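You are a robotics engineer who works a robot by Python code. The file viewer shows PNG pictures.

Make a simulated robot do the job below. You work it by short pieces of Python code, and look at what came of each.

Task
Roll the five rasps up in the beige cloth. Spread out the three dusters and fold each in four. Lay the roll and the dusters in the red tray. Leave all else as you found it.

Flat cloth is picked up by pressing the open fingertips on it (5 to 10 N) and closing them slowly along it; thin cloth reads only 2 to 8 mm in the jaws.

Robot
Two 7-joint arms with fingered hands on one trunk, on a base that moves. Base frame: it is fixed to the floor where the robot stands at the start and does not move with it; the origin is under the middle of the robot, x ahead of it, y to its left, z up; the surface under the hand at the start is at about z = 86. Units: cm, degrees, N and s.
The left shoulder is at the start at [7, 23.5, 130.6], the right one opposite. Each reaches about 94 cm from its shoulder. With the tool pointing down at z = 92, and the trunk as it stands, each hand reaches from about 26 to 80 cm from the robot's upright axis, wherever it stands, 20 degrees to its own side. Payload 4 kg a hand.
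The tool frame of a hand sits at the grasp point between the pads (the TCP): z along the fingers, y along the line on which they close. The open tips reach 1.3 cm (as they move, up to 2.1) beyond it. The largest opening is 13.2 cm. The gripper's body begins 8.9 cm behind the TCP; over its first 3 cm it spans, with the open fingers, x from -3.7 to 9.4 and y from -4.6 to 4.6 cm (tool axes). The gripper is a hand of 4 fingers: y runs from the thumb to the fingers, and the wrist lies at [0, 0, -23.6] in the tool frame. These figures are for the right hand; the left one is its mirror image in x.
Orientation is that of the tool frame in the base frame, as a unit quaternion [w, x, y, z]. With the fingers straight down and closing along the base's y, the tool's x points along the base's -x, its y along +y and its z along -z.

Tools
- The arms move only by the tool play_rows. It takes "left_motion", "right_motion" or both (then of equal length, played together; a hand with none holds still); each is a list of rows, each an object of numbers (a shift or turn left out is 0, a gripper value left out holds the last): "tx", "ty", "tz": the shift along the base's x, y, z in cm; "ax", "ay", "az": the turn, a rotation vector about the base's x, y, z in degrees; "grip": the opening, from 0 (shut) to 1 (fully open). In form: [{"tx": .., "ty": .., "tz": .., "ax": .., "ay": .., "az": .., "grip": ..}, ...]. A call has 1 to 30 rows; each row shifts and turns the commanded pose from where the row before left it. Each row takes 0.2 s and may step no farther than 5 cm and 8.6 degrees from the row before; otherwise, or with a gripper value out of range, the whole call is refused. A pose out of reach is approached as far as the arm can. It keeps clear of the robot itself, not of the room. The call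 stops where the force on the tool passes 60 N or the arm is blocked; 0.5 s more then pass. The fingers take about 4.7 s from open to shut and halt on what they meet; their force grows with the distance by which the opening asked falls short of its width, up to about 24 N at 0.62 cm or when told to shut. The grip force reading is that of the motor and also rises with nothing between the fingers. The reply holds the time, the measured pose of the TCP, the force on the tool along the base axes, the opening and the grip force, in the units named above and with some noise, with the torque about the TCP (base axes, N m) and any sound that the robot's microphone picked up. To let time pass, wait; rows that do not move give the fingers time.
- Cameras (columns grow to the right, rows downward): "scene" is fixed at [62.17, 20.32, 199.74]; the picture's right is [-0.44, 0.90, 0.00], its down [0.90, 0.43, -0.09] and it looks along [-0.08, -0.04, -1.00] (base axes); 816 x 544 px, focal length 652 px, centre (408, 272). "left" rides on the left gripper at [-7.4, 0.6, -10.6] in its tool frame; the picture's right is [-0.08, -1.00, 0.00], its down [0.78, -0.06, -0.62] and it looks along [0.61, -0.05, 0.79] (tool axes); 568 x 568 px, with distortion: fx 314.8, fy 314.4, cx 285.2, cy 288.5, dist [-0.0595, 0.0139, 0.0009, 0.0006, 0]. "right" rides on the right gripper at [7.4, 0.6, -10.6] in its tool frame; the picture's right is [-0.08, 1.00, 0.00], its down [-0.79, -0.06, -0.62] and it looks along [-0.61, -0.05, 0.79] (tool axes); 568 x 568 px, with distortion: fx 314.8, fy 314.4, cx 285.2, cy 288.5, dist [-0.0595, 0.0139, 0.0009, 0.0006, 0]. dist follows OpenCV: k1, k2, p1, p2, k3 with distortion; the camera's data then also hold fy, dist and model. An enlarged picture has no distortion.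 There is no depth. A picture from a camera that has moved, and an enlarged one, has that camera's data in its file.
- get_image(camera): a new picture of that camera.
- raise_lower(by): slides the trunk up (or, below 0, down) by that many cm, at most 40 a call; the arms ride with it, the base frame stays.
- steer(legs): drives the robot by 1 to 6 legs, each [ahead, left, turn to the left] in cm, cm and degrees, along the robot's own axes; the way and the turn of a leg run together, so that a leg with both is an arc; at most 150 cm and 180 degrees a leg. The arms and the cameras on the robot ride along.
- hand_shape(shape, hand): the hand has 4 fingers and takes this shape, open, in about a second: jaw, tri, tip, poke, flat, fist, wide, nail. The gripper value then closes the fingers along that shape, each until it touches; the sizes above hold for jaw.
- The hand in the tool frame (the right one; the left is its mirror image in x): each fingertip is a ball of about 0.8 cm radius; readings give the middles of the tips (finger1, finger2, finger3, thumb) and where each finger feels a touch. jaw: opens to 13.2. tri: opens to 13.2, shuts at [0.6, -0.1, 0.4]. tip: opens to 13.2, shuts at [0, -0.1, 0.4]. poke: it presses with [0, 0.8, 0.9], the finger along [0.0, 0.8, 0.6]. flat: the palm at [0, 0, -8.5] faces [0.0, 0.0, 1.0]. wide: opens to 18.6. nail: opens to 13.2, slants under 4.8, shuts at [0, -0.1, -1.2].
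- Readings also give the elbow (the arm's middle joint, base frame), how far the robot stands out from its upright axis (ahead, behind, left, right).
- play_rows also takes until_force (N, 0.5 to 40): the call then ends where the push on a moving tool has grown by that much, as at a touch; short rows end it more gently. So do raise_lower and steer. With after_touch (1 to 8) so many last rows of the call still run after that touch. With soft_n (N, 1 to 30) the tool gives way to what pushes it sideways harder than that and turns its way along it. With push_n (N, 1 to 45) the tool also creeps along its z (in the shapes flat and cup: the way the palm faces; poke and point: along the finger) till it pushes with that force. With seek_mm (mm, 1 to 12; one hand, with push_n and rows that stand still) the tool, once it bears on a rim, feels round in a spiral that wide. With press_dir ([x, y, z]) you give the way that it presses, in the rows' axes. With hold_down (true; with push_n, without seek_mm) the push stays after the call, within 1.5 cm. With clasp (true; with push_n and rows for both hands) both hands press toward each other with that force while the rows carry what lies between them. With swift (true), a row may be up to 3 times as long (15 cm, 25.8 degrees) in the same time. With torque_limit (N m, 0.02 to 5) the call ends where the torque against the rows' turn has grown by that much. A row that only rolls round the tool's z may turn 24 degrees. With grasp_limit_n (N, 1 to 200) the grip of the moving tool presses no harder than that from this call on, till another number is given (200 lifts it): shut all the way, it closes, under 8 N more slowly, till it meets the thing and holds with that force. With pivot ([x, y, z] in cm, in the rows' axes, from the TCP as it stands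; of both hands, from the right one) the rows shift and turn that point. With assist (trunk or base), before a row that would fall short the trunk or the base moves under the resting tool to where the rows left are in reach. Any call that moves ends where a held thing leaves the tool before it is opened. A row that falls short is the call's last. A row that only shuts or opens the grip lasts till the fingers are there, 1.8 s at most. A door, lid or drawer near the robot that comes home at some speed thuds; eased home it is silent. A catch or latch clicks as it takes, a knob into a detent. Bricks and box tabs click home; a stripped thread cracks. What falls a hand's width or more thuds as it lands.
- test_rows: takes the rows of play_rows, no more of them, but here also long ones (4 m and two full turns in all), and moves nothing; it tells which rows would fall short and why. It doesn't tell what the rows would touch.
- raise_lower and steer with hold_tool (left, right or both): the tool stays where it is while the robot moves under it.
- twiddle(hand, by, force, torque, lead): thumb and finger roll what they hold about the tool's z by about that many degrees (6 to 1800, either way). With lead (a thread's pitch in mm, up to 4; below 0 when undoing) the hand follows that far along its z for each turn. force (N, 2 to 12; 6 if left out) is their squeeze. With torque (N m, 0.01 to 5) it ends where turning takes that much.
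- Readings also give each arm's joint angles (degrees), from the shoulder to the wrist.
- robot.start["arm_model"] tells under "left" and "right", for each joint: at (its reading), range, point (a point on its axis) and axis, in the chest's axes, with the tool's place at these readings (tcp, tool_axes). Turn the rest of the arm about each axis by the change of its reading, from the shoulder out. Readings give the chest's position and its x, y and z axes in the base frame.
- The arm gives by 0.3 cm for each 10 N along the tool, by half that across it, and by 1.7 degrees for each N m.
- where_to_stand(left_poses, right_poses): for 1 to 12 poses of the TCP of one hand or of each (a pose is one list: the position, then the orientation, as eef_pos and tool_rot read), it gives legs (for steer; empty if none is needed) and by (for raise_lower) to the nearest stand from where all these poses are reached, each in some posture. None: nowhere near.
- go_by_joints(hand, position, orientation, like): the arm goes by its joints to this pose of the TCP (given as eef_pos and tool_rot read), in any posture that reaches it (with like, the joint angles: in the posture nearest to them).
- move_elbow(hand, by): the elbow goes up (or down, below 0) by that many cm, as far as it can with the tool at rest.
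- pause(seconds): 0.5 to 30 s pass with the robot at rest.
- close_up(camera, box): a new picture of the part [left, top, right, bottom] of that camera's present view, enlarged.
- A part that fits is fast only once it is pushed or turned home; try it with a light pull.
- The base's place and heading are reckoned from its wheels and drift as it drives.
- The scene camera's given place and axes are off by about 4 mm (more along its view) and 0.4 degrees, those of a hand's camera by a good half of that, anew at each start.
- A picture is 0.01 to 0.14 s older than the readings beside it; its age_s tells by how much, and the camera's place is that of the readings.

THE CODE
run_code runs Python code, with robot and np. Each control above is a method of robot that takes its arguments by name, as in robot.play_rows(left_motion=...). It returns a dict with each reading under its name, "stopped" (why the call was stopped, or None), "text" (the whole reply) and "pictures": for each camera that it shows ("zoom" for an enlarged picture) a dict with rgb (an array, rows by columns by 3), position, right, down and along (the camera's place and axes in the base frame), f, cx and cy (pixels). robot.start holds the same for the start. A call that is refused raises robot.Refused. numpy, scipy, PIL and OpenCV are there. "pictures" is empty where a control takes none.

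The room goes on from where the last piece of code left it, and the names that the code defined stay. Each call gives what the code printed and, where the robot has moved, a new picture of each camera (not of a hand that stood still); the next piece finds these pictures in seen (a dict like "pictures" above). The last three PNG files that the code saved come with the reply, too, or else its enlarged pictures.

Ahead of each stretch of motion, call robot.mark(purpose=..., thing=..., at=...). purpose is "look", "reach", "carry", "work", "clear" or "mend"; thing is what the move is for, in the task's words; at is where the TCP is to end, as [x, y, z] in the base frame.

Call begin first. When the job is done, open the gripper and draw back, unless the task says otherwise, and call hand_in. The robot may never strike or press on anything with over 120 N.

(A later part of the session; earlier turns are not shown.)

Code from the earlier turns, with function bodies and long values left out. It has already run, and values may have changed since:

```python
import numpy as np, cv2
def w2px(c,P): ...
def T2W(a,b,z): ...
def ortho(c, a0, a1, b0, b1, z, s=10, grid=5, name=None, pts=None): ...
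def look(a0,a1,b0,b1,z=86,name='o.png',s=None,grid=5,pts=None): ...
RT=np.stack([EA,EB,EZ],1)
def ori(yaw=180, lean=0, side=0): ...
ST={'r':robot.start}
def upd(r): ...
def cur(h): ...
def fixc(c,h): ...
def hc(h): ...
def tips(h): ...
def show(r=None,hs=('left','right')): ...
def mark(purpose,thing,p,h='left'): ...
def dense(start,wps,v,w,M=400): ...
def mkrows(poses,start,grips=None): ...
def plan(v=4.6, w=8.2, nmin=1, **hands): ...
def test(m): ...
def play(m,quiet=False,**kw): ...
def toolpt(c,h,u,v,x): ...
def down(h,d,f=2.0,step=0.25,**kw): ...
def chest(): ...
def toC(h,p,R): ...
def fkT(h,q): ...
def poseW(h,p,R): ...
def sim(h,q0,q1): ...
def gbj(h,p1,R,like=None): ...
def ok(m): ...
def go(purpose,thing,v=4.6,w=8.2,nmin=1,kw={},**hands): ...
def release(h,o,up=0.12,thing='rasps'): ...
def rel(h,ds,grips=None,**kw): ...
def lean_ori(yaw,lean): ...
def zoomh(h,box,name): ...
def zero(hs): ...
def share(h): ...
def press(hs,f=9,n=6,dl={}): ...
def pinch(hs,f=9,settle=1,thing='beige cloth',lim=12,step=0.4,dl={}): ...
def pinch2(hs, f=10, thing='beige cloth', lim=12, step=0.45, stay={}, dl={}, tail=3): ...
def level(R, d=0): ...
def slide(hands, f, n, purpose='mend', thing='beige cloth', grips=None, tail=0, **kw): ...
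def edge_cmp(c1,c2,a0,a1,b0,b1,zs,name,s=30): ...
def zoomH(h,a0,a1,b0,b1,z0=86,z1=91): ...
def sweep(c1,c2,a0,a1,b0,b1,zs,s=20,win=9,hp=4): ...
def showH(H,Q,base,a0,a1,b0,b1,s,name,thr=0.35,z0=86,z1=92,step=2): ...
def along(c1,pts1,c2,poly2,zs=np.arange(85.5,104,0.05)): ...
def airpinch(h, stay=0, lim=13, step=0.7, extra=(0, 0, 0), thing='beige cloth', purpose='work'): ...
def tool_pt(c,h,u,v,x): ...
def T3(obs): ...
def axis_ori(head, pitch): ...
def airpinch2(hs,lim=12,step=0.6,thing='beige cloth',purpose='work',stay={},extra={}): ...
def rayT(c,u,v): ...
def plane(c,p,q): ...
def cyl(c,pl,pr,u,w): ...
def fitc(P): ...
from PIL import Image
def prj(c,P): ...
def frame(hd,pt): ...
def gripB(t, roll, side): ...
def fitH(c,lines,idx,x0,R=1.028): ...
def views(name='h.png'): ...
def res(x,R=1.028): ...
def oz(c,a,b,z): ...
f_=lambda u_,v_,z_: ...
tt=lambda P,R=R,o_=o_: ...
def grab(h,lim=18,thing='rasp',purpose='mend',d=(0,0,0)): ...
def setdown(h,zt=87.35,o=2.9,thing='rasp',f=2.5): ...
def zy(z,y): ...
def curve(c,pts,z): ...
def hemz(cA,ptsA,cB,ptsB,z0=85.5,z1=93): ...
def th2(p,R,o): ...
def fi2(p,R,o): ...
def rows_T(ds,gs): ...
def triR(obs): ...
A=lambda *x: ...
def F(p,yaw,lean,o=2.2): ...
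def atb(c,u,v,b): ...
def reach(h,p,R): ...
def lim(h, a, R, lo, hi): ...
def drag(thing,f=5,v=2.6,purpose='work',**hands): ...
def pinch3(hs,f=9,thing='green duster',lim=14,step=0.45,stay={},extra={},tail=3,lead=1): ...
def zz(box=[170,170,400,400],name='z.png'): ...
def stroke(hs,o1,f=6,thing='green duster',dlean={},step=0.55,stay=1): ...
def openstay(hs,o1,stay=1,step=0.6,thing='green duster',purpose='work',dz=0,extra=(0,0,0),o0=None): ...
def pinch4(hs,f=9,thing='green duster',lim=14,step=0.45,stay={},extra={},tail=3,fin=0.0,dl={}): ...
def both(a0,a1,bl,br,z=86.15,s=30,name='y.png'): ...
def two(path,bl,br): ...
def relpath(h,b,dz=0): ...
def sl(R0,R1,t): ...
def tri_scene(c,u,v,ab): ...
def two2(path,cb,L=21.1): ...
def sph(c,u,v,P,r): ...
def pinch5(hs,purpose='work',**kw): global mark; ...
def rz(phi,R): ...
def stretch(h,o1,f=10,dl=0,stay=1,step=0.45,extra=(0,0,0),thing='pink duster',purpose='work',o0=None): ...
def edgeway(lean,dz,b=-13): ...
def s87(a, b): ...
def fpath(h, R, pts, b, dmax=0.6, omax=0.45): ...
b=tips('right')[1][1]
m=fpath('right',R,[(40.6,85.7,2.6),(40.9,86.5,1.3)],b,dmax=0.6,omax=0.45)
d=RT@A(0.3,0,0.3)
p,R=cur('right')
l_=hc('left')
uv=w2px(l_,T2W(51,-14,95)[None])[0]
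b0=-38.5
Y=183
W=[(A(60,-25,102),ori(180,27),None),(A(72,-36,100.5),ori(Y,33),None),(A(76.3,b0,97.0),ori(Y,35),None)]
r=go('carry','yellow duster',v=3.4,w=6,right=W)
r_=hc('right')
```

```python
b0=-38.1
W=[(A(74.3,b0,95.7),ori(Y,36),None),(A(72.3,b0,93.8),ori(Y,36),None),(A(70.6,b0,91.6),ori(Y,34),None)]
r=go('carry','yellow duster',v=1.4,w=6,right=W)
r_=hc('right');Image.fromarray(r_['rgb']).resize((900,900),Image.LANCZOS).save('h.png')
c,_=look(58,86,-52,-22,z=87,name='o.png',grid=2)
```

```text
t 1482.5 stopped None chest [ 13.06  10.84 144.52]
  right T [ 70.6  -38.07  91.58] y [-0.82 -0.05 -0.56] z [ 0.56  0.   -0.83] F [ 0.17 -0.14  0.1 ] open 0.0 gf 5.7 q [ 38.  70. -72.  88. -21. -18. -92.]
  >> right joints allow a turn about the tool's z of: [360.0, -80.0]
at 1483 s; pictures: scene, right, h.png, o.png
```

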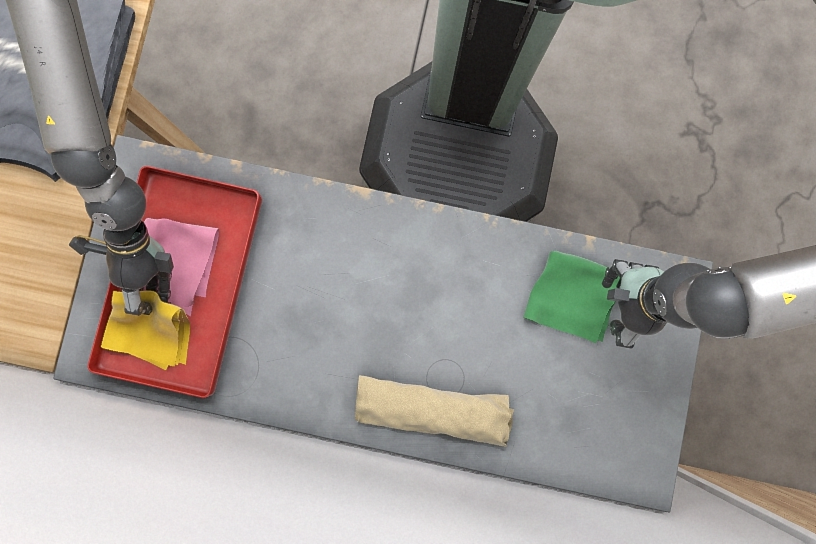

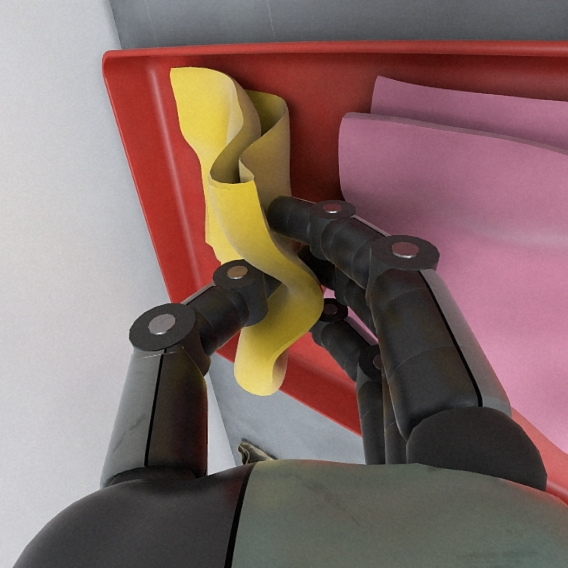

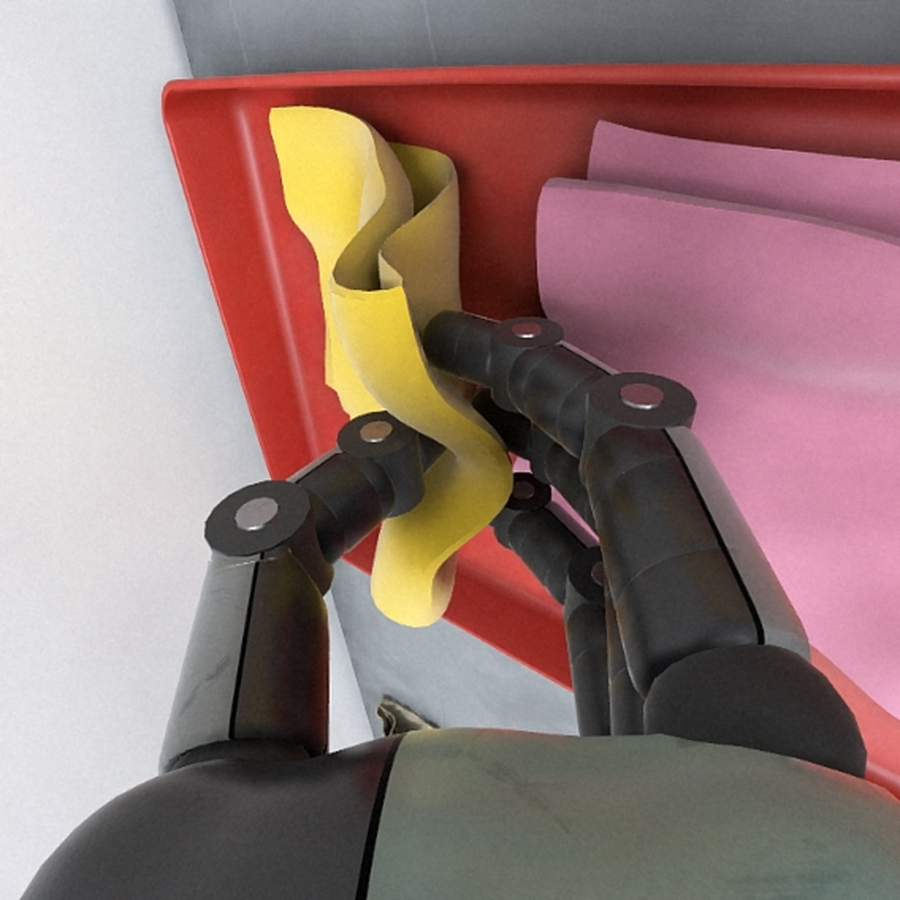

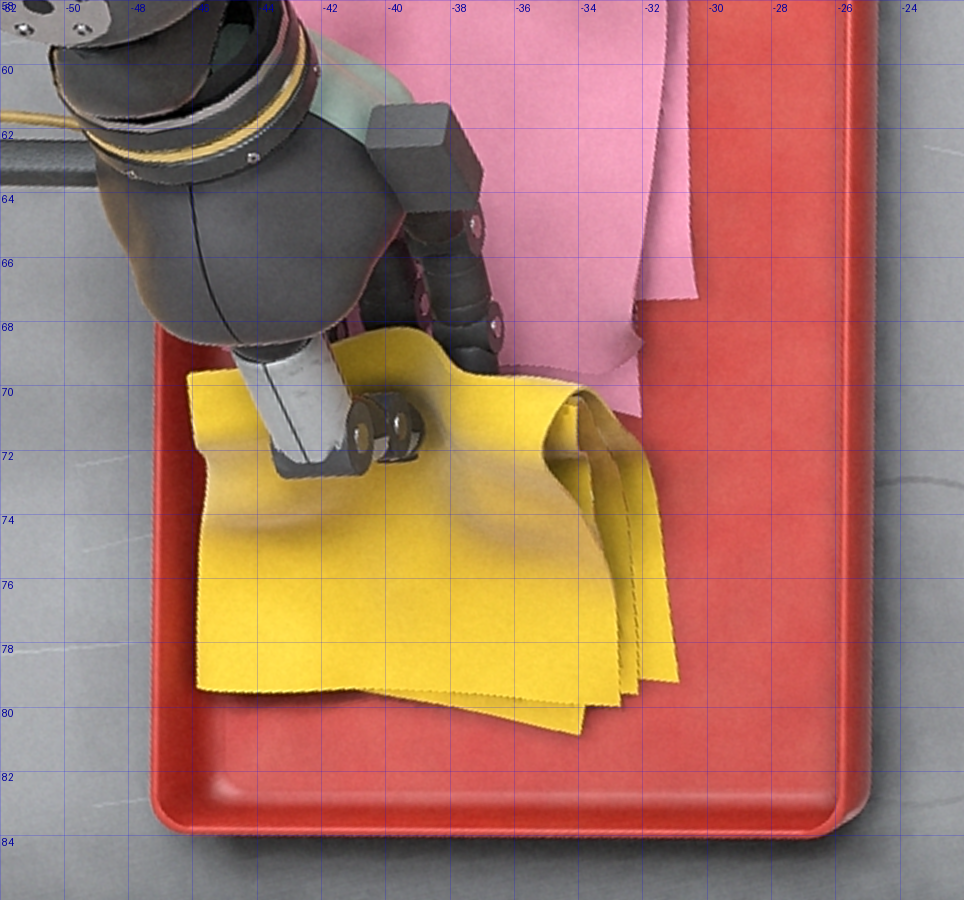

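```python
def tpath(h,pts,b,Y=180,dmax=0.7,omax=0.5,lmax=5):
    # pts: (a,z,lean,opening) of the thumb tip; grip interpolated row by row
    p0,R0=cur(h);t=tips(h)[3];l0=np.degrees(np.arcsin(R0[0,2]));K=[(t[0],t[2],l0,max(0.3,ST['r'][h+'_opening']))]+list(pts);poses=[];g=[]
    for k0,k1 in zip(K[:-1],K[1:]):
        n=int(np.ceil(max(np.hypot(k1[0]-k0[0],k1[1]-k0[1])/dmax,abs(k1[3]-k0[3])/omax,abs(k1[2]-k0[2])/lmax)))
        for i in range(1,n+1):
            a,z,l,o=np.array(k0)+(np.array(k1)-np.array(k0))*i/n;R=ori(Y,l)
            poses.append((th2(A(a,b,z),R,o),R));g.append(float(max(o,1.3)) if o>0.35 else None)
    print('fingers',[(p+R@np.array([0,o/2+0.8,0.5])).round(1)[[0,2]].tolist() for (p,R),o in zip(poses,[x or 0.3 for x in g])])
    return {h+'_motion':mkrows(poses,cur(h),g)}
r=go('carry','yellow duster',v=1.2,w=5,right=[(A(70.1,b0,89.9),ori(Y,24),None)])
t=tips('right')[3];print(t)
m=tpath('right',[(t[0]-0.1,89.2,8,1.8),(t[0]-0.3,88.4,-5,3.6),(t[0]-0.6,88.1,-9,5.8),(t[0]-1.6,88.4,-9,5.8)],t[1],Y)
if ok(m):
    mark('clear','yellow duster',A(66,b0,89),'right');r=play(m)
r_=hc('right');Image.fromarray(r_['rgb']).resize((900,900),Image.LANCZOS).save('h.png')
c,_=look(52,86,-52,-22,z=87,name='o.png',grid=2)
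```

```text
t 1483.8 stopped None chest [ 13.09  10.86 144.52]
  right T [ 70.14 -38.13  90.01] y [-0.91 -0.05 -0.41] z [ 0.41 -0.   -0.91] F [-0.07  0.12  0.5 ] open 0.0 gf 5.9 q [ 43.  65. -72.  81. -38. -17. -90.]
  >> right joints allow a turn about the tool's z of: [360.0, -90.0]
[ 71.17 -38.1   89.91]
fingers [[68.6, 88.7], [68.3, 88.7], [68.0, 88.6], [67.6, 88.6], [67.0, 88.6], [66.5, 88.6], [66.0, 88.6], [65.5, 88.8], [65.0, 88.8], [64.6, 88.9], [64.1, 89.0], [63.6, 89.1], [63.1, 89.2], [62.6, 89.3], [62.1, 89.5]]
t 1487.3 stopped None chest [ 13.09  10.85 144.52]
  right T [ 65.76 -38.29  89.35] y [-0.99 -0.06  0.16] z [-0.16  0.   -0.99] F [-0.27  0.17  1.  ] open 5.68 gf 0.1 q [ 61.  43. -78.  42. -77.  -8. -96.]
  >> right joints allow a turn about the tool's z of: [280.0, -110.0]
at 1487 s; pictures: scene, right, h.png, o.png
```

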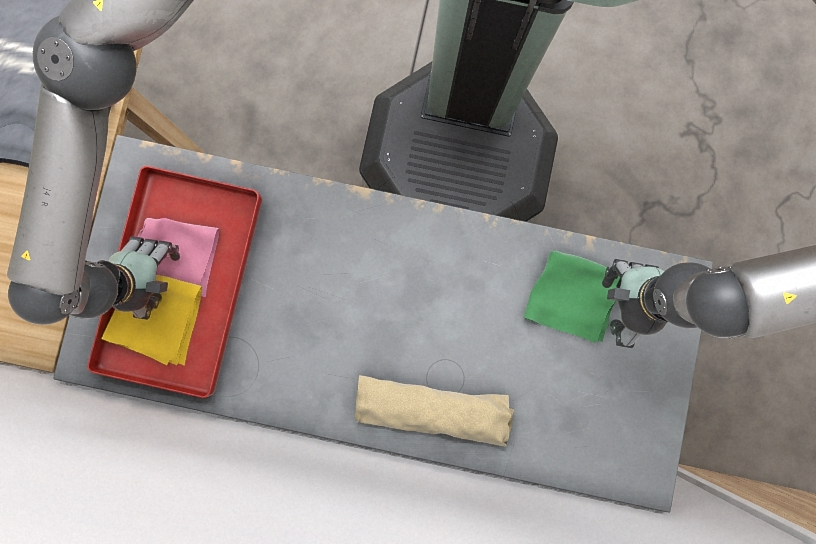

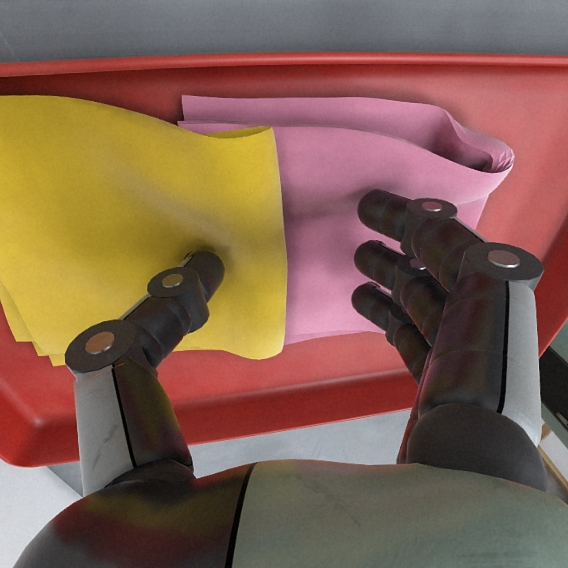

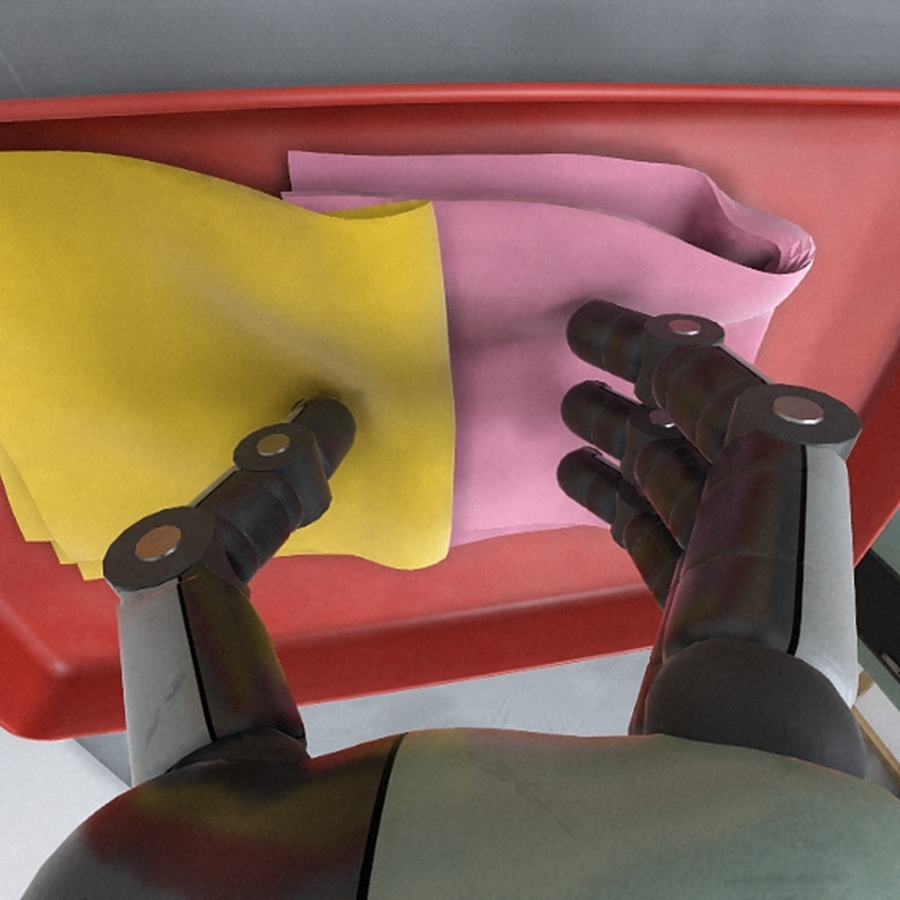

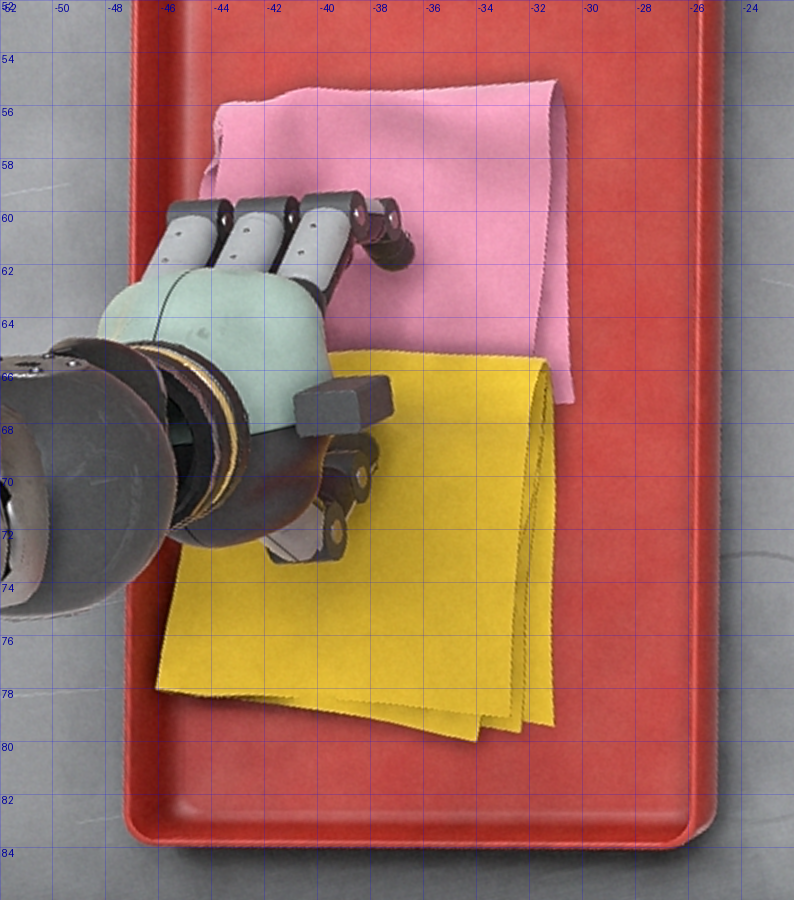

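```python
p,R=cur('right')
mark('clear','yellow duster',p+A(0,0,6),'right')
r=rel('right',[(0,0,0.8),(-0.2,0,1.8),(-0.8,0.5,2.5),(-1.2,1.2,1.8)])
c,_=look(42,66,18,46,z=87,name='o.png',grid=2)
for bb in (29,30.5,32):
  for Y_ in (172,180):
    W=[(A(58,-10,98),ori(180,0),2.0),(A(53,bb,94),ori(Y_,0),2.0),(A(53,bb,87.8),ori(Y_,0),2.0),(A(50,5,87.8),ori(180,0),2.0)]
    m=plan(v=4.6,w=8,right=W,left=[(A(48,50,108),ori(180,0),None)]);print(bb,Y_,ok(m))
```

```text
t 1488.7 stopped None chest [ 13.14  10.85 144.57]
  right T [ 63.6  -36.59  96.27] y [-0.99 -0.06  0.16] z [-0.16 -0.   -0.99] F [-0.68  0.16  1.5 ] open 5.7 gf 0.1 q [ 67.  54. -84.  67. -82.  -6. -81.]
  >> right joints allow a turn about the tool's z of: [250.0, -100.0]
TEST 24 right hand would fall short: row 17 (row 17: the arm would meet the robot's body; short by 4.3 cm and 1.0 degrees; another posture of the arm reaches the last pose; with assist the robot looks for a place from which the rows are in reach)
left fingertips at the last pose, as now bent (base frame): [[30.3, 62.9, 107.6], [30.8, 60.6, 107.6], [31.3, 58.4, 107.6], [36.8, 62.1, 107.7]]
right fingertips at the last pose, as now bent (base frame): [[43.7, 15.3, 87.6], [43.2, 17.5, 87.6], [42.6, 19.8, 87.7], [50.5, 19.3, 87.7]]
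29 172 False
TEST 24 right hand would fall short: row 17 (row 17: the arm would meet the robot's body; short by 4.0 cm and 0.0 degrees; another posture of the arm reaches the last pose; with assist the robot looks for a place from which the rows are in reach)
left fingertips at the last pose, as now bent (base frame): [[30.3, 62.9, 107.6], [30.8, 60.6, 107.6], [31.3, 58.4, 107.6], [36.8, 62.1, 107.7]]
right fingertips at the last pose, as now bent (base frame): [[43.7, 15.3, 87.6], [43.2, 17.5, 87.6], [42.6, 19.8, 87.7], [50.5, 19.3, 87.7]]
29 180 False
TEST 24 right hand would fall short: row 16, 17 (row 16: the arm would meet the robot's body; short by 2.1 cm and 1.0 degrees; another posture of the arm reaches the last pose; with assist the robot looks for a place from which the rows are in reach)
left fingertips at the last pose, as now bent (base frame): [[30.3, 62.9, 107.6], [30.8, 60.6, 107.6], [31.3, 58.4, 107.6], [36.8, 62.1, 107.7]]
right fingertips at the last pose, as now bent (base frame): [[43.7, 15.3, 87.6], [43.2, 17.6, 87.5], [42.7, 19.8, 87.6], [50.5, 19.3, 87.7]]
30.5 172 False
TEST 24 right hand would fall short: row 16, 17 (row 16: the arm would meet the robot's body; short by 2.1 cm and 0.0 degrees; another posture of the arm reaches the last pose; with assist the robot looks for a place from which the rows are in reach)
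left fingertips at the last pose, as now bent (base frame): [[30.3, 62.9, 107.6], [30.8, 60.6, 107.6], [31.3, 58.4, 107.6], [36.8, 62.1, 107.7]]
right fingertips at the last pose, as now bent (base frame): [[43.7, 15.3, 87.6], [43.2, 17.5, 87.5], [42.6, 19.8, 87.6], [50.5, 19.3, 87.7]]
30.5 180 False
TEST 25 right hand would fall short: row 16, 17, 18 (row 16: the arm would meet the robot's body; short by 1.1 cm and 0.0 degrees; another posture of the arm reaches the last pose; with assist the robot looks for a place from which the rows are in reach)
left fingertips at the last pose, as now bent (base frame): [[30.3, 62.7, 107.5], [30.8, 60.5, 107.5], [31.3, 58.2, 107.5], [36.8, 61.9, 107.6]]
right fingertips at the last pose, as now bent (base frame): [[43.7, 15.4, 87.6], [43.2, 17.6, 87.6], [42.6, 19.8, 87.7], [50.5, 19.3, 87.7]]
32 172 False
TEST 25 right hand would fall short: row 16, 17, 18 (row 16: the arm would meet the robot's body; short by 1.1 cm and 0.0 degrees; another posture of the arm reaches the last pose; with assist the robot looks for a place from which the rows are in reach)
left fingertips at the last pose, as now bent (base frame): [[30.3, 62.7, 107.5], [30.8, 60.5, 107.5], [31.3, 58.2, 107.5], [36.8, 61.9, 107.6]]
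right fingertips at the last pose, as now bent (base frame): [[43.7, 15.3, 87.6], [43.2, 17.5, 87.5], [42.6, 19.8, 87.6], [50.5, 19.3, 87.7]]
32 180 False
at 1489 s; pictures: scene, right, o.png
```

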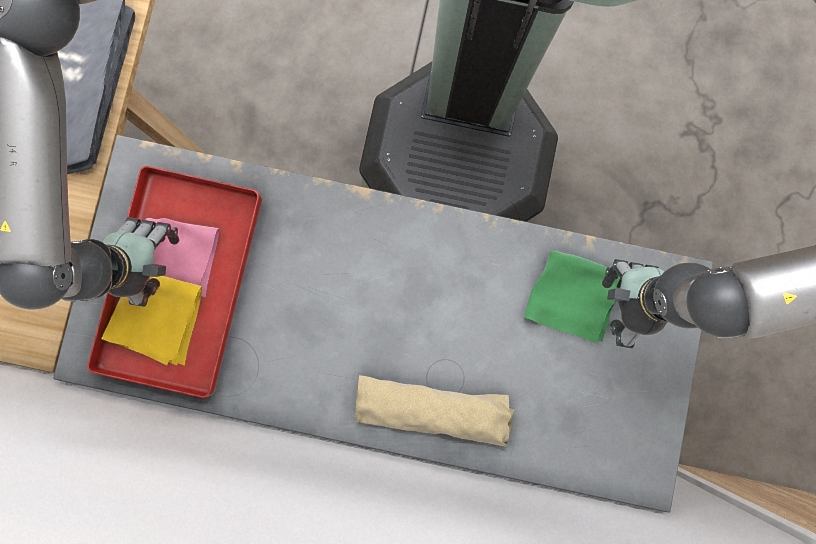

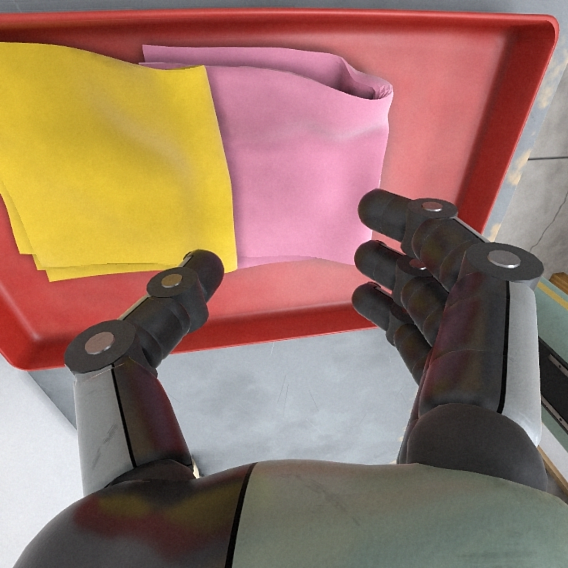

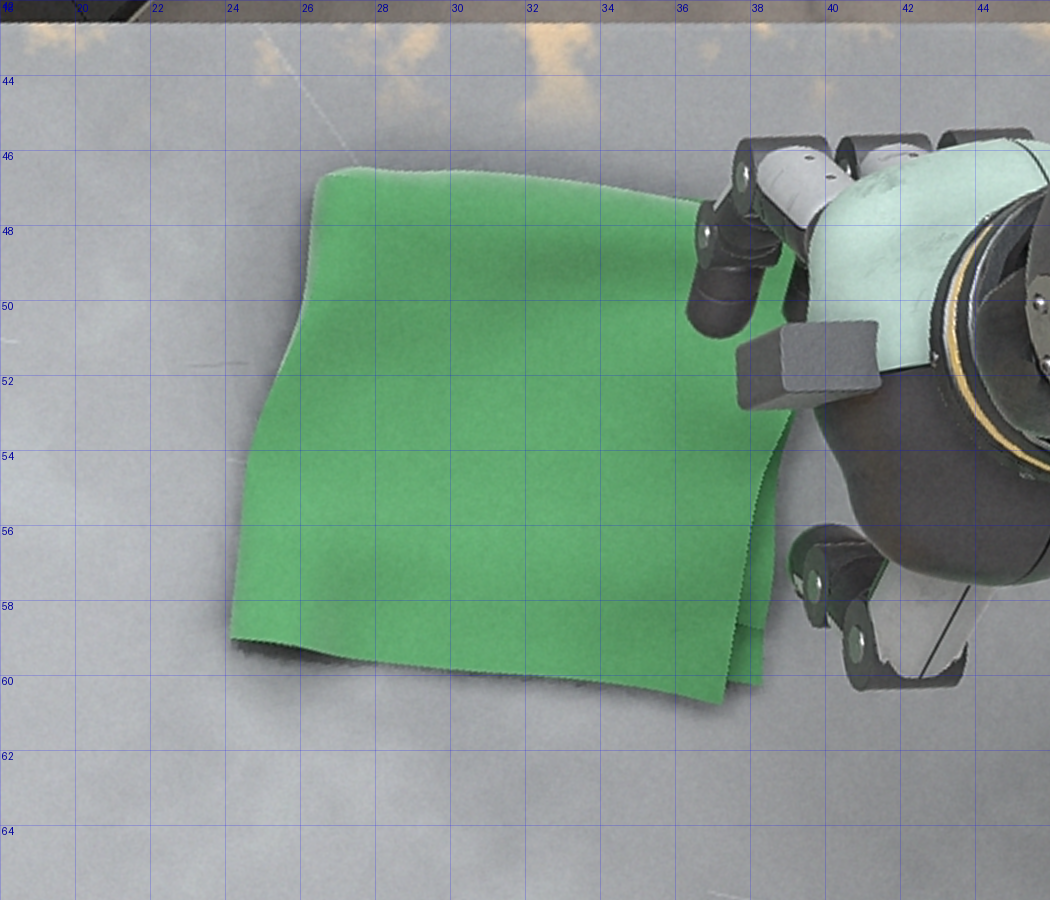

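```python
import io,contextlib
def okq(m):
    f=io.StringIO()
    with contextlib.redirect_stdout(f): x=ok(m)
    return x if x else f.getvalue()[:170]
for bb in (6,2,-1,-4):
    W=[(A(53.3,32.2,92),ori(173,0),2.0),(A(53.3,32.2,87.8),ori(173,0),2.0),(A(50.5,bb+8,87.8),ori(180,0),2.0),(A(45.3,bb,87.8),ori(180,0),2.0),(A(45.3,bb,92),ori(180,0),2.0)]
    print('L',bb,okq(plan(v=4.6,w=8,left=W)))
    R=ori(180,34)
    W=[(A(52,-22,97),ori(180,10),5.0),(fi2(A(37,bb,90),R,8),R,8),(fi2(A(37,bb,82.2),R,8.8),R,8.8),(fi2(A(39.6,bb,82.5),R,8.6),R,8.6),(fi2(A(41,bb,86.6),R,.6),R,1),(A(46,bb-1,96),ori(180,30),1),(A(51,bb-6,101),ori(180,25),1),(A(62,-30,102),ori(180,30),1),(A(63,-38,98),ori(180,35),1),(A(55,-38,91),ori(180,25),1)]
    print('R',bb,okq(plan(v=4.6,w=8,right=W)))
```

```text
L 6 True
R 6 TEST 32 right hand would fall short: row 6, 7, 8 (row 6: the arm would meet the robot's body; short by 4.2 cm and 4.0 degrees; another posture of the arm reaches the last
L 2 True
R 2 TEST 30 right hand would fall short: row 11, 12 (row 11: joint 3, 5 at its end (1 is at the shoulder); short by 2.2 cm and 4.0 degrees; another posture of the arm reaches
L -1 True
R -1 TEST 29 right hand would fall short: row 10, 11 (row 10: joint 3, 5 at its end (1 is at the shoulder); short by 1.1 cm and 2.0 degrees; another posture of the arm reaches
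L -4 True
R -4 TEST 28 right hand would fall short: row 10 (row 10: joint 3, 5 at its end (1 is at the shoulder); short by 3.2 cm and 5.0 degrees; another posture of the arm reaches the
at 1489 s; pictures: scene
```

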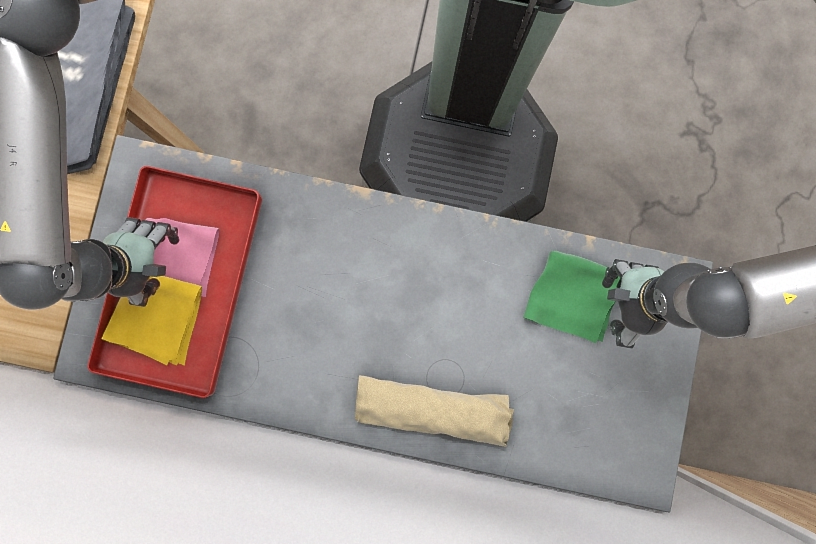

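```python
for bb in (-4,-6,-8,-10):
    W=[(A(53.3,32.2,92),ori(173,0),2.0),(A(53.3,32.2,87.8),ori(173,0),2.0),(A(49.5,bb+8,87.8),ori(180,0),2.0),(A(45.3,bb,87.8),ori(180,0),2.0),(A(45.3,bb,90.5),ori(180,0),2.0)]
    print('L',bb,okq(plan(v=4.6,w=8,left=W)))
    for ln in (28,31,34):
      R=ori(180,ln)
      W=[(A(52,-22,97),ori(180,10),5.0),(fi2(A(37,bb-2,88),R,8),R,8),(fi2(A(37,bb,82.2),R,9.5),R,9.5),(fi2(A(39.6,bb,82.5),R,9.2),R,9.2),(fi2(A(41,bb,86.6),R,.6),R,1),(A(46,bb-1,95),ori(180,ln-6),1),(A(51,bb-6,100),ori(180,22),1),(A(62,-30,102),ori(180,30),1),(A(63,-38,98),ori(180,35),1),(A(55,-38,91),ori(180,25),1)]
      print('  R',bb,ln,okq(plan(v=4.6,w=8,right=W)))
```

```text
L -4 True
  R -4 28 True
  R -4 31 TEST 27 right hand would fall short: row 18, 19, 20, 21, 22, 23, 24 (row 18: the arm would meet the robot's body; short by 1.9 cm and 1.0 degrees; another posture of the 
  R -4 34 TEST 27 right hand would fall short: row 18, 19, 20, 21, 22, 23, 24 (row 18: the arm would meet the robot's body; short by 1.4 cm and 0.0 degrees; another posture of the 
L -6 True
  R -6 28 True
  R -6 31 True
  R -6 34 TEST 26 right hand would fall short: row 17, 18, 19, 20, 21, 22, 23 (row 17: the arm would meet the robot's body; short by 4.2 cm and 2.0 degrees; another posture of the 
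L -8 True
  R -8 28 TEST 26 right hand would fall short: row 17, 18, 19, 20, 21, 22, 23 (row 17: the arm would meet the robot's body; short by 4.1 cm and 2.0 degrees; another posture of the 
  R -8 31 TEST 25 right hand would fall short: row 16, 17, 18, 19, 20, 21, 22 (row 16: the arm would meet the robot's body; short by 2.4 cm and 0.0 degrees; another posture of the 
  R -8 34 TEST 25 right hand would fall short: row 16, 17, 18, 19, 20, 21, 22 (row 16: the arm would meet the robot's body; short by 2.3 cm and 0.0 degrees; another posture of the 
L -10 TEST 15 left hand would fall short: row 14 (row 14: the arm would meet the robot's body; short by 2.1 cm and 0.0 degrees; the last pose is in reach with the trunk moved b
  R -10 28 True
  R -10 31 TEST 25 right hand would fall short: row 15, 16, 17, 18, 19, 20, 21, 22 (row 15: the arm would meet the robot's body; short by 0.8 cm and 0.0 degrees; another posture of 
  R -10 34 True
at 1489 s; pictures: scene
```

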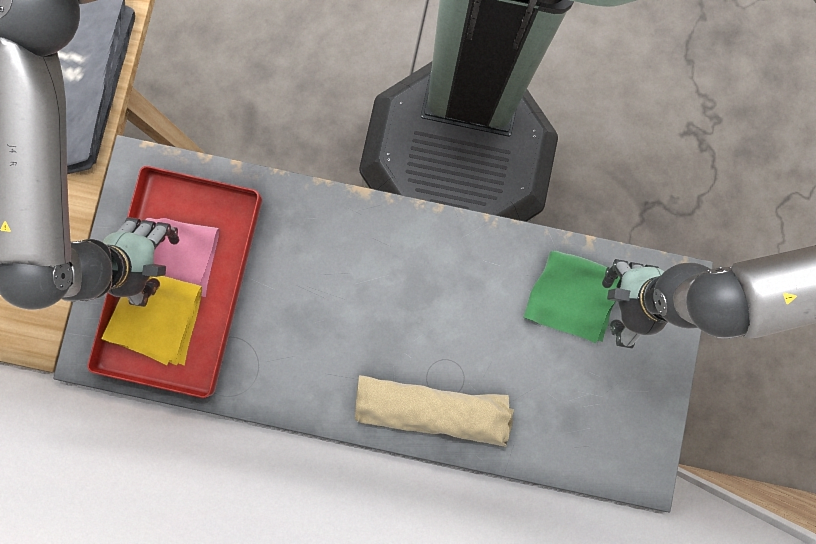

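```python
R=ori(173,1.0);o=2.0
r=go('reach','green duster',v=3,w=7,left=[(A(53.8,32.4,92.5),R,o),(A(53.7,32.2,88.3),R,o)],right=[(A(59,-33,98),ori(181,0),5.6),(A(56,-31,99),ori(180,5),5.6)])
zero(['left']);r=press(['left'],9,7);print(tips('left'))
l_=hc('left');Image.fromarray(l_['rgb']).resize((900,900),Image.LANCZOS).save('h.png')
```

```text
t 1491.2 stopped None chest [ 13.05  10.86 144.55]
  left T [53.71 32.37 88.3 ] y [-0.99  0.12 -0.02] z [ 0.02  0.   -1.  ] F [-0.78  0.19  0.2 ] open 2.06 gf 0.1 q [  78.   41. -124.  106.  -51.  -20.  -36.]
  right T [ 56.04 -31.04  98.94] y [-1.    0.   -0.09] z [ 0.09  0.   -1.  ] F [-0.09 -0.39  0.8 ] open 5.54 gf 0.0 q [ 66.  74. -88. 111. -68. -16. -57.]
  >> left joints allow a turn about the tool's z of: [140.0, -220.0] | right joints allow a turn about the tool's z of: [230.0, -110.0]
left thumb share,F,x (-0.16, 8.8, 0.3) z 87.59 tips z [0.44 0.57 0.45 0.33] [-0.03, 0.11, 0.0] None
[[52.14 34.94 87.15]
 [51.85 32.57 87.  ]
 [51.64 30.31 87.1 ]
 [55.63 32.1  87.28]]
at 1493 s; pictures: scene, right, left, h.png
```

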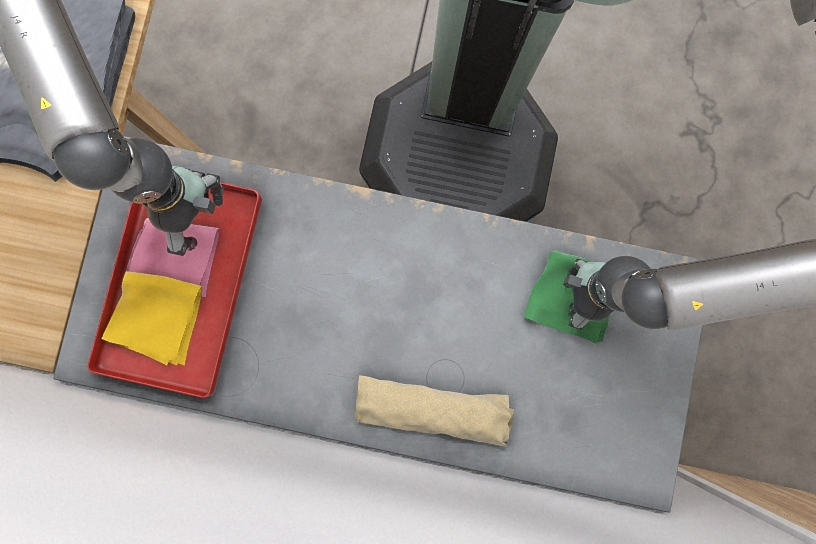

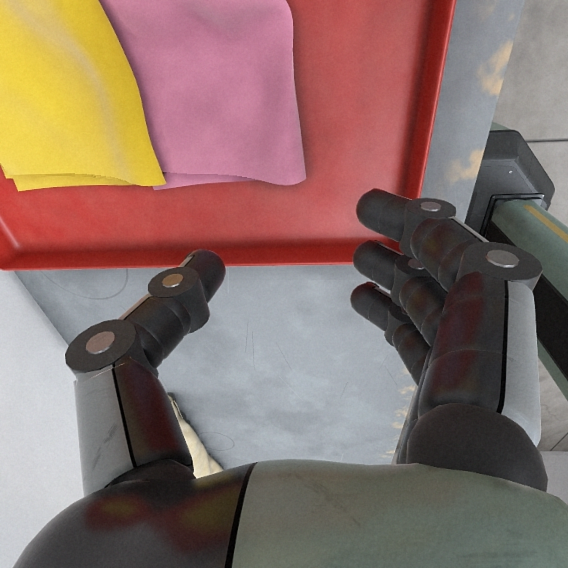

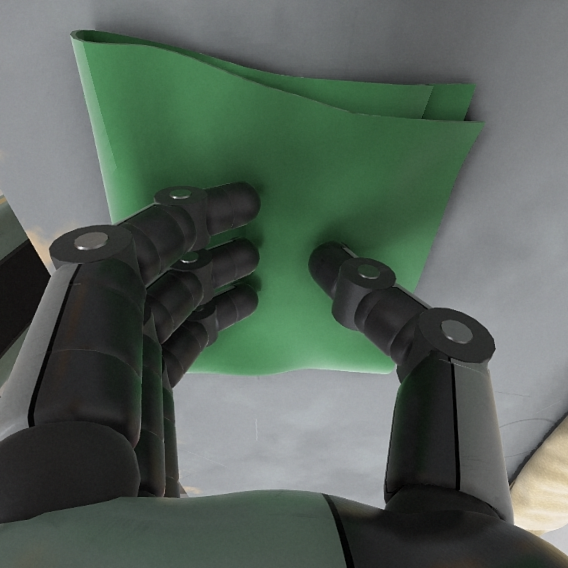

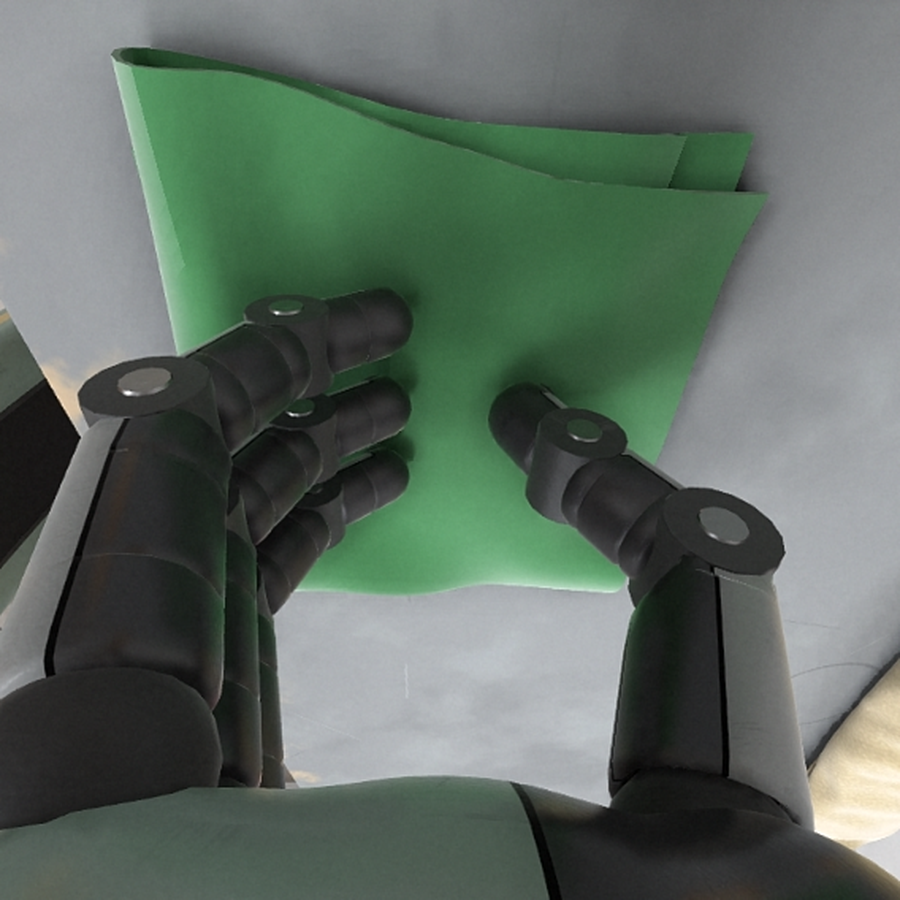

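```python
r=drag('green duster',f=9,v=2.0,purpose='carry',left=[(52.8,20,176),(51,7,180)]);print(tips('left'),share('left'))
l_=hc('left');ortho(l_,38,62,-4,20,86.8,s=36,grid=2,name='z.png',pts=[t[:2] for t in tips('left')])
c,_=look(38,66,-12,22,z=87,name='o.png',grid=2)
```

```text
t 1496.4 stopped None chest [ 13.01  10.7  144.57]
  left T [51.03  7.01 87.55] y [-1.    0.   -0.01] z [ 0.01  0.01 -1.  ] F [-0.19  2.21  6.2 ] open 1.63 gf 1.9 q [  68.    4. -112.   89.  -66.  -22.   -6.]
  >> left joints allow a turn about the tool's z of: [190.0, -190.0]
[[49.78  9.22 87.11]
 [49.64  7.02 87.14]
 [49.7   4.74 87.1 ]
 [52.49  7.05 87.34]] (-0.33, 6.0, 0.3)
at 1496 s; pictures: scene, left, z.png, o.png
```

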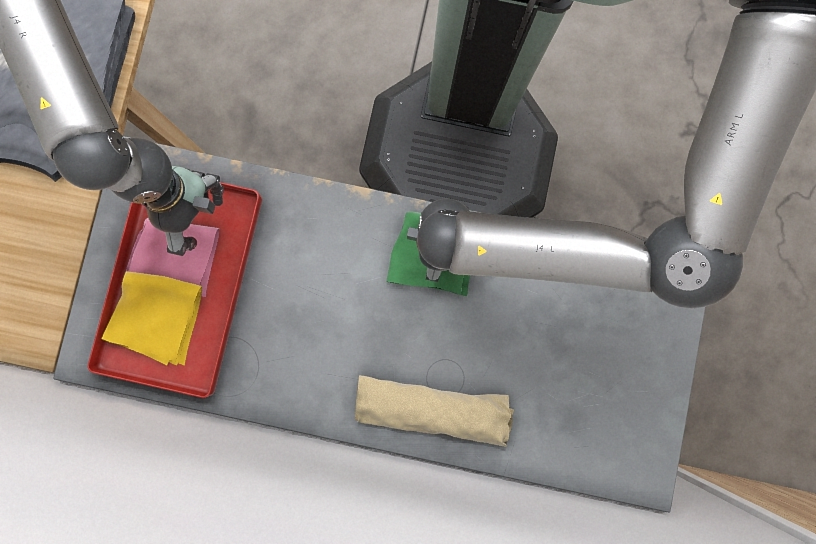

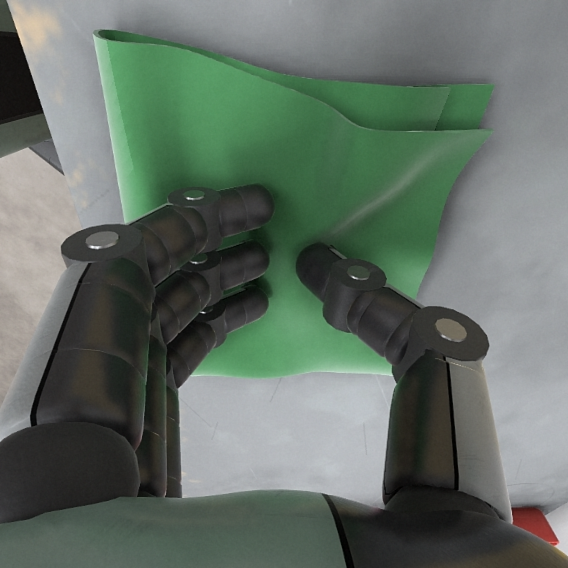

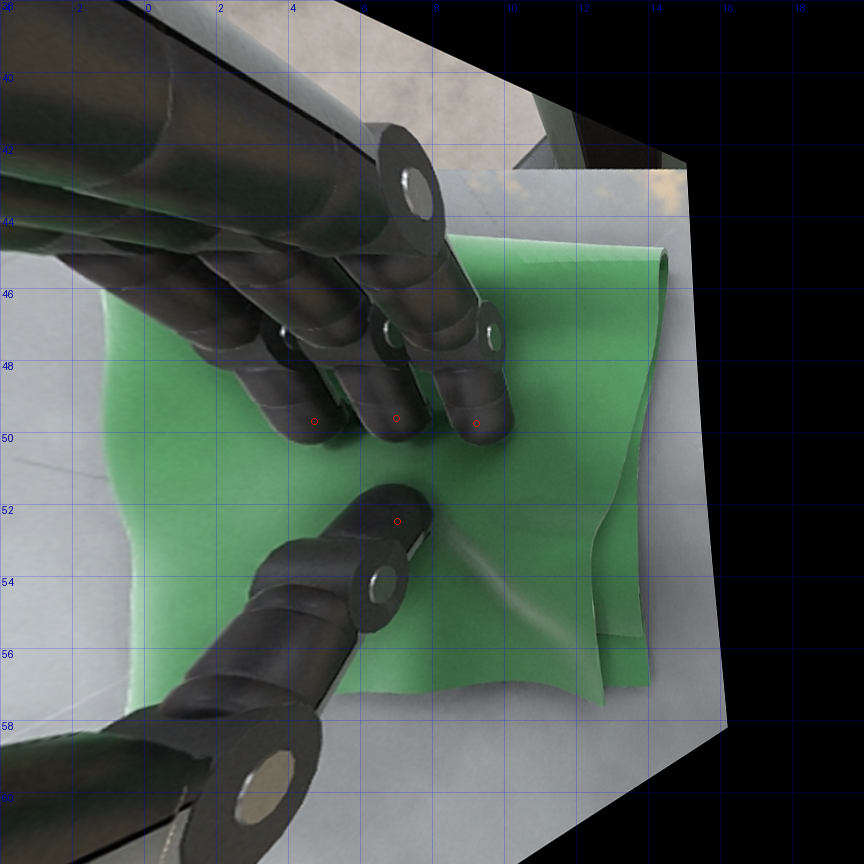

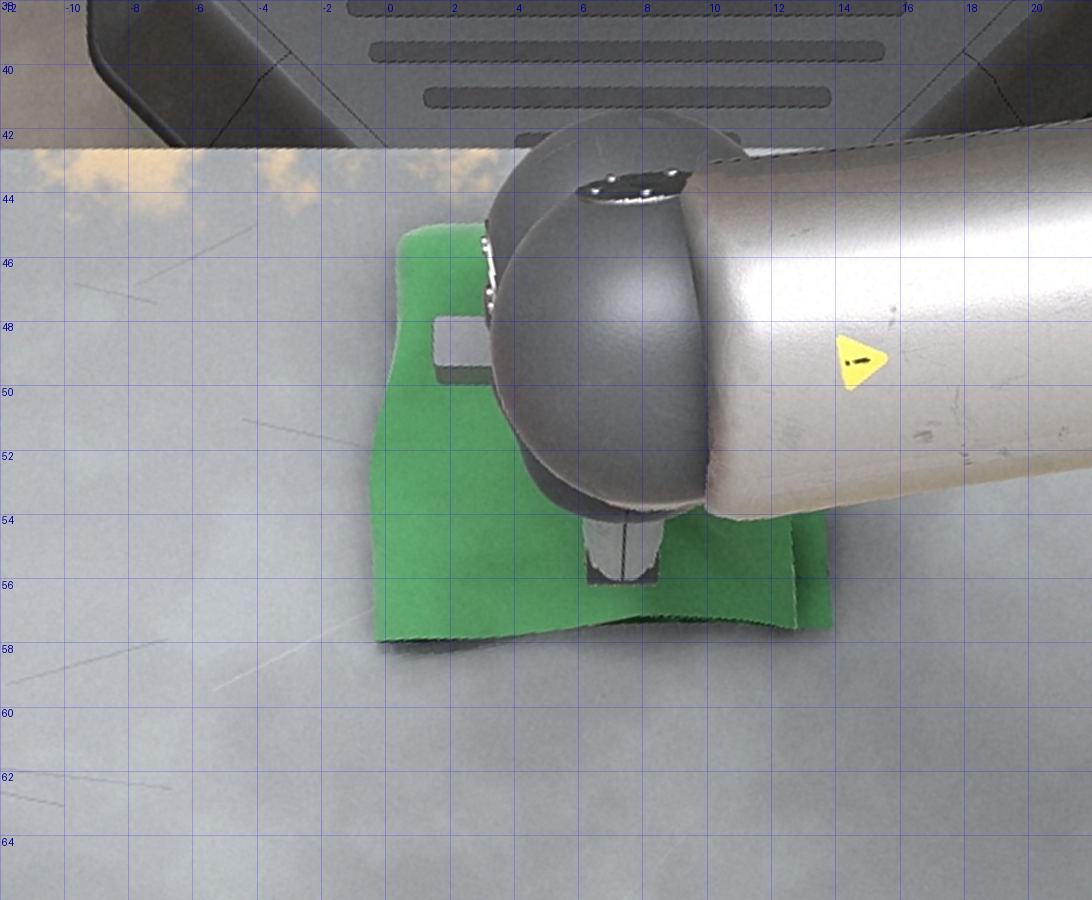

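```python
r=drag('green duster',f=9,v=1.7,purpose='carry',left=[(49.3,-1,180),(44.7,-7,180)]);print(tips('left'),share('left'))
p,R=cur('left')
mark('clear','green duster',p+A(0,0,3),'left')
r=rel('left',[(0,0,0.7),(0,0,1.2),(0.2,0.6,1.5)],grips=[None,None,3.0])
o=8.0;Rr=ori(180,14)
r=go('reach','green duster',v=4.2,w=7,left=[(A(49,8,96),ori(180,0),4.0),(A(52,38,102),ori(180,0),4.0)],right=[(A(52,-29,99),ori(180,7),7.0),(A(45,-16,96),Rr,o)])
c,_=look(32,60,-22,10,z=86.5,name='o.png',grid=2)
r_=hc('right');Image.fromarray(r_['rgb']).resize((900,900),Image.LANCZOS).save('h.png')
```

```text
t 1499.3 stopped None chest [ 12.98  10.62 144.55]
  left T [44.82 -7.01 87.59] y [-1.    0.   -0.01] z [ 0.01  0.01 -1.  ] F [2.14 2.47 8.4 ] open 1.55 gf 0.7 q [  62.  -19. -111.   71.  -71.  -23.    1.]
  >> left joints allow a turn about the tool's z of: [60.0, -180.0]
[[43.69 -4.68 87.17]
 [43.57 -6.99 87.18]
 [43.59 -9.26 87.14]
 [46.55 -7.06 87.29]] (-0.3, 8.1, 1.0)
t 1500.4 stopped None chest [ 13.03  10.61 144.54]
  left T [44.88 -6.4  90.72] y [-1.    0.   -0.01] z [ 0.01  0.01 -1.  ] F [-0.56  0.65  0.4 ] open 2.82 gf 0.1 q [  64.  -17. -108.   77.  -75.  -22.    5.]
  >> left joints allow a turn about the tool's z of: [180.0, -170.0]
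t 1503.9 stopped None chest [ 12.97  10.87 144.44]
  left T [ 52.    38.07 102.  ] y [-1.   -0.   -0.01] z [ 0.01 -0.   -1.  ] F [-0.29  0.07  0.  ] open 4.0 gf 0.1 q [  94.   59. -118.  125.  -68.  -13.  -28.]
  right T [ 44.93 -15.89  96.03] y [-0.97  0.   -0.24] z [ 0.24  0.   -0.97] F [-0.1   0.02  0.3 ] open 7.91 gf 0.1 q [ 55.  64. -95. 136. -65. -49. -28.]
  >> left joints allow a turn about the tool's z of: [150.0, -200.0] | right joints allow a turn about the tool's z of: [200.0, -140.0]
at 1504 s; pictures: scene, right, left, o.png, h.png
```

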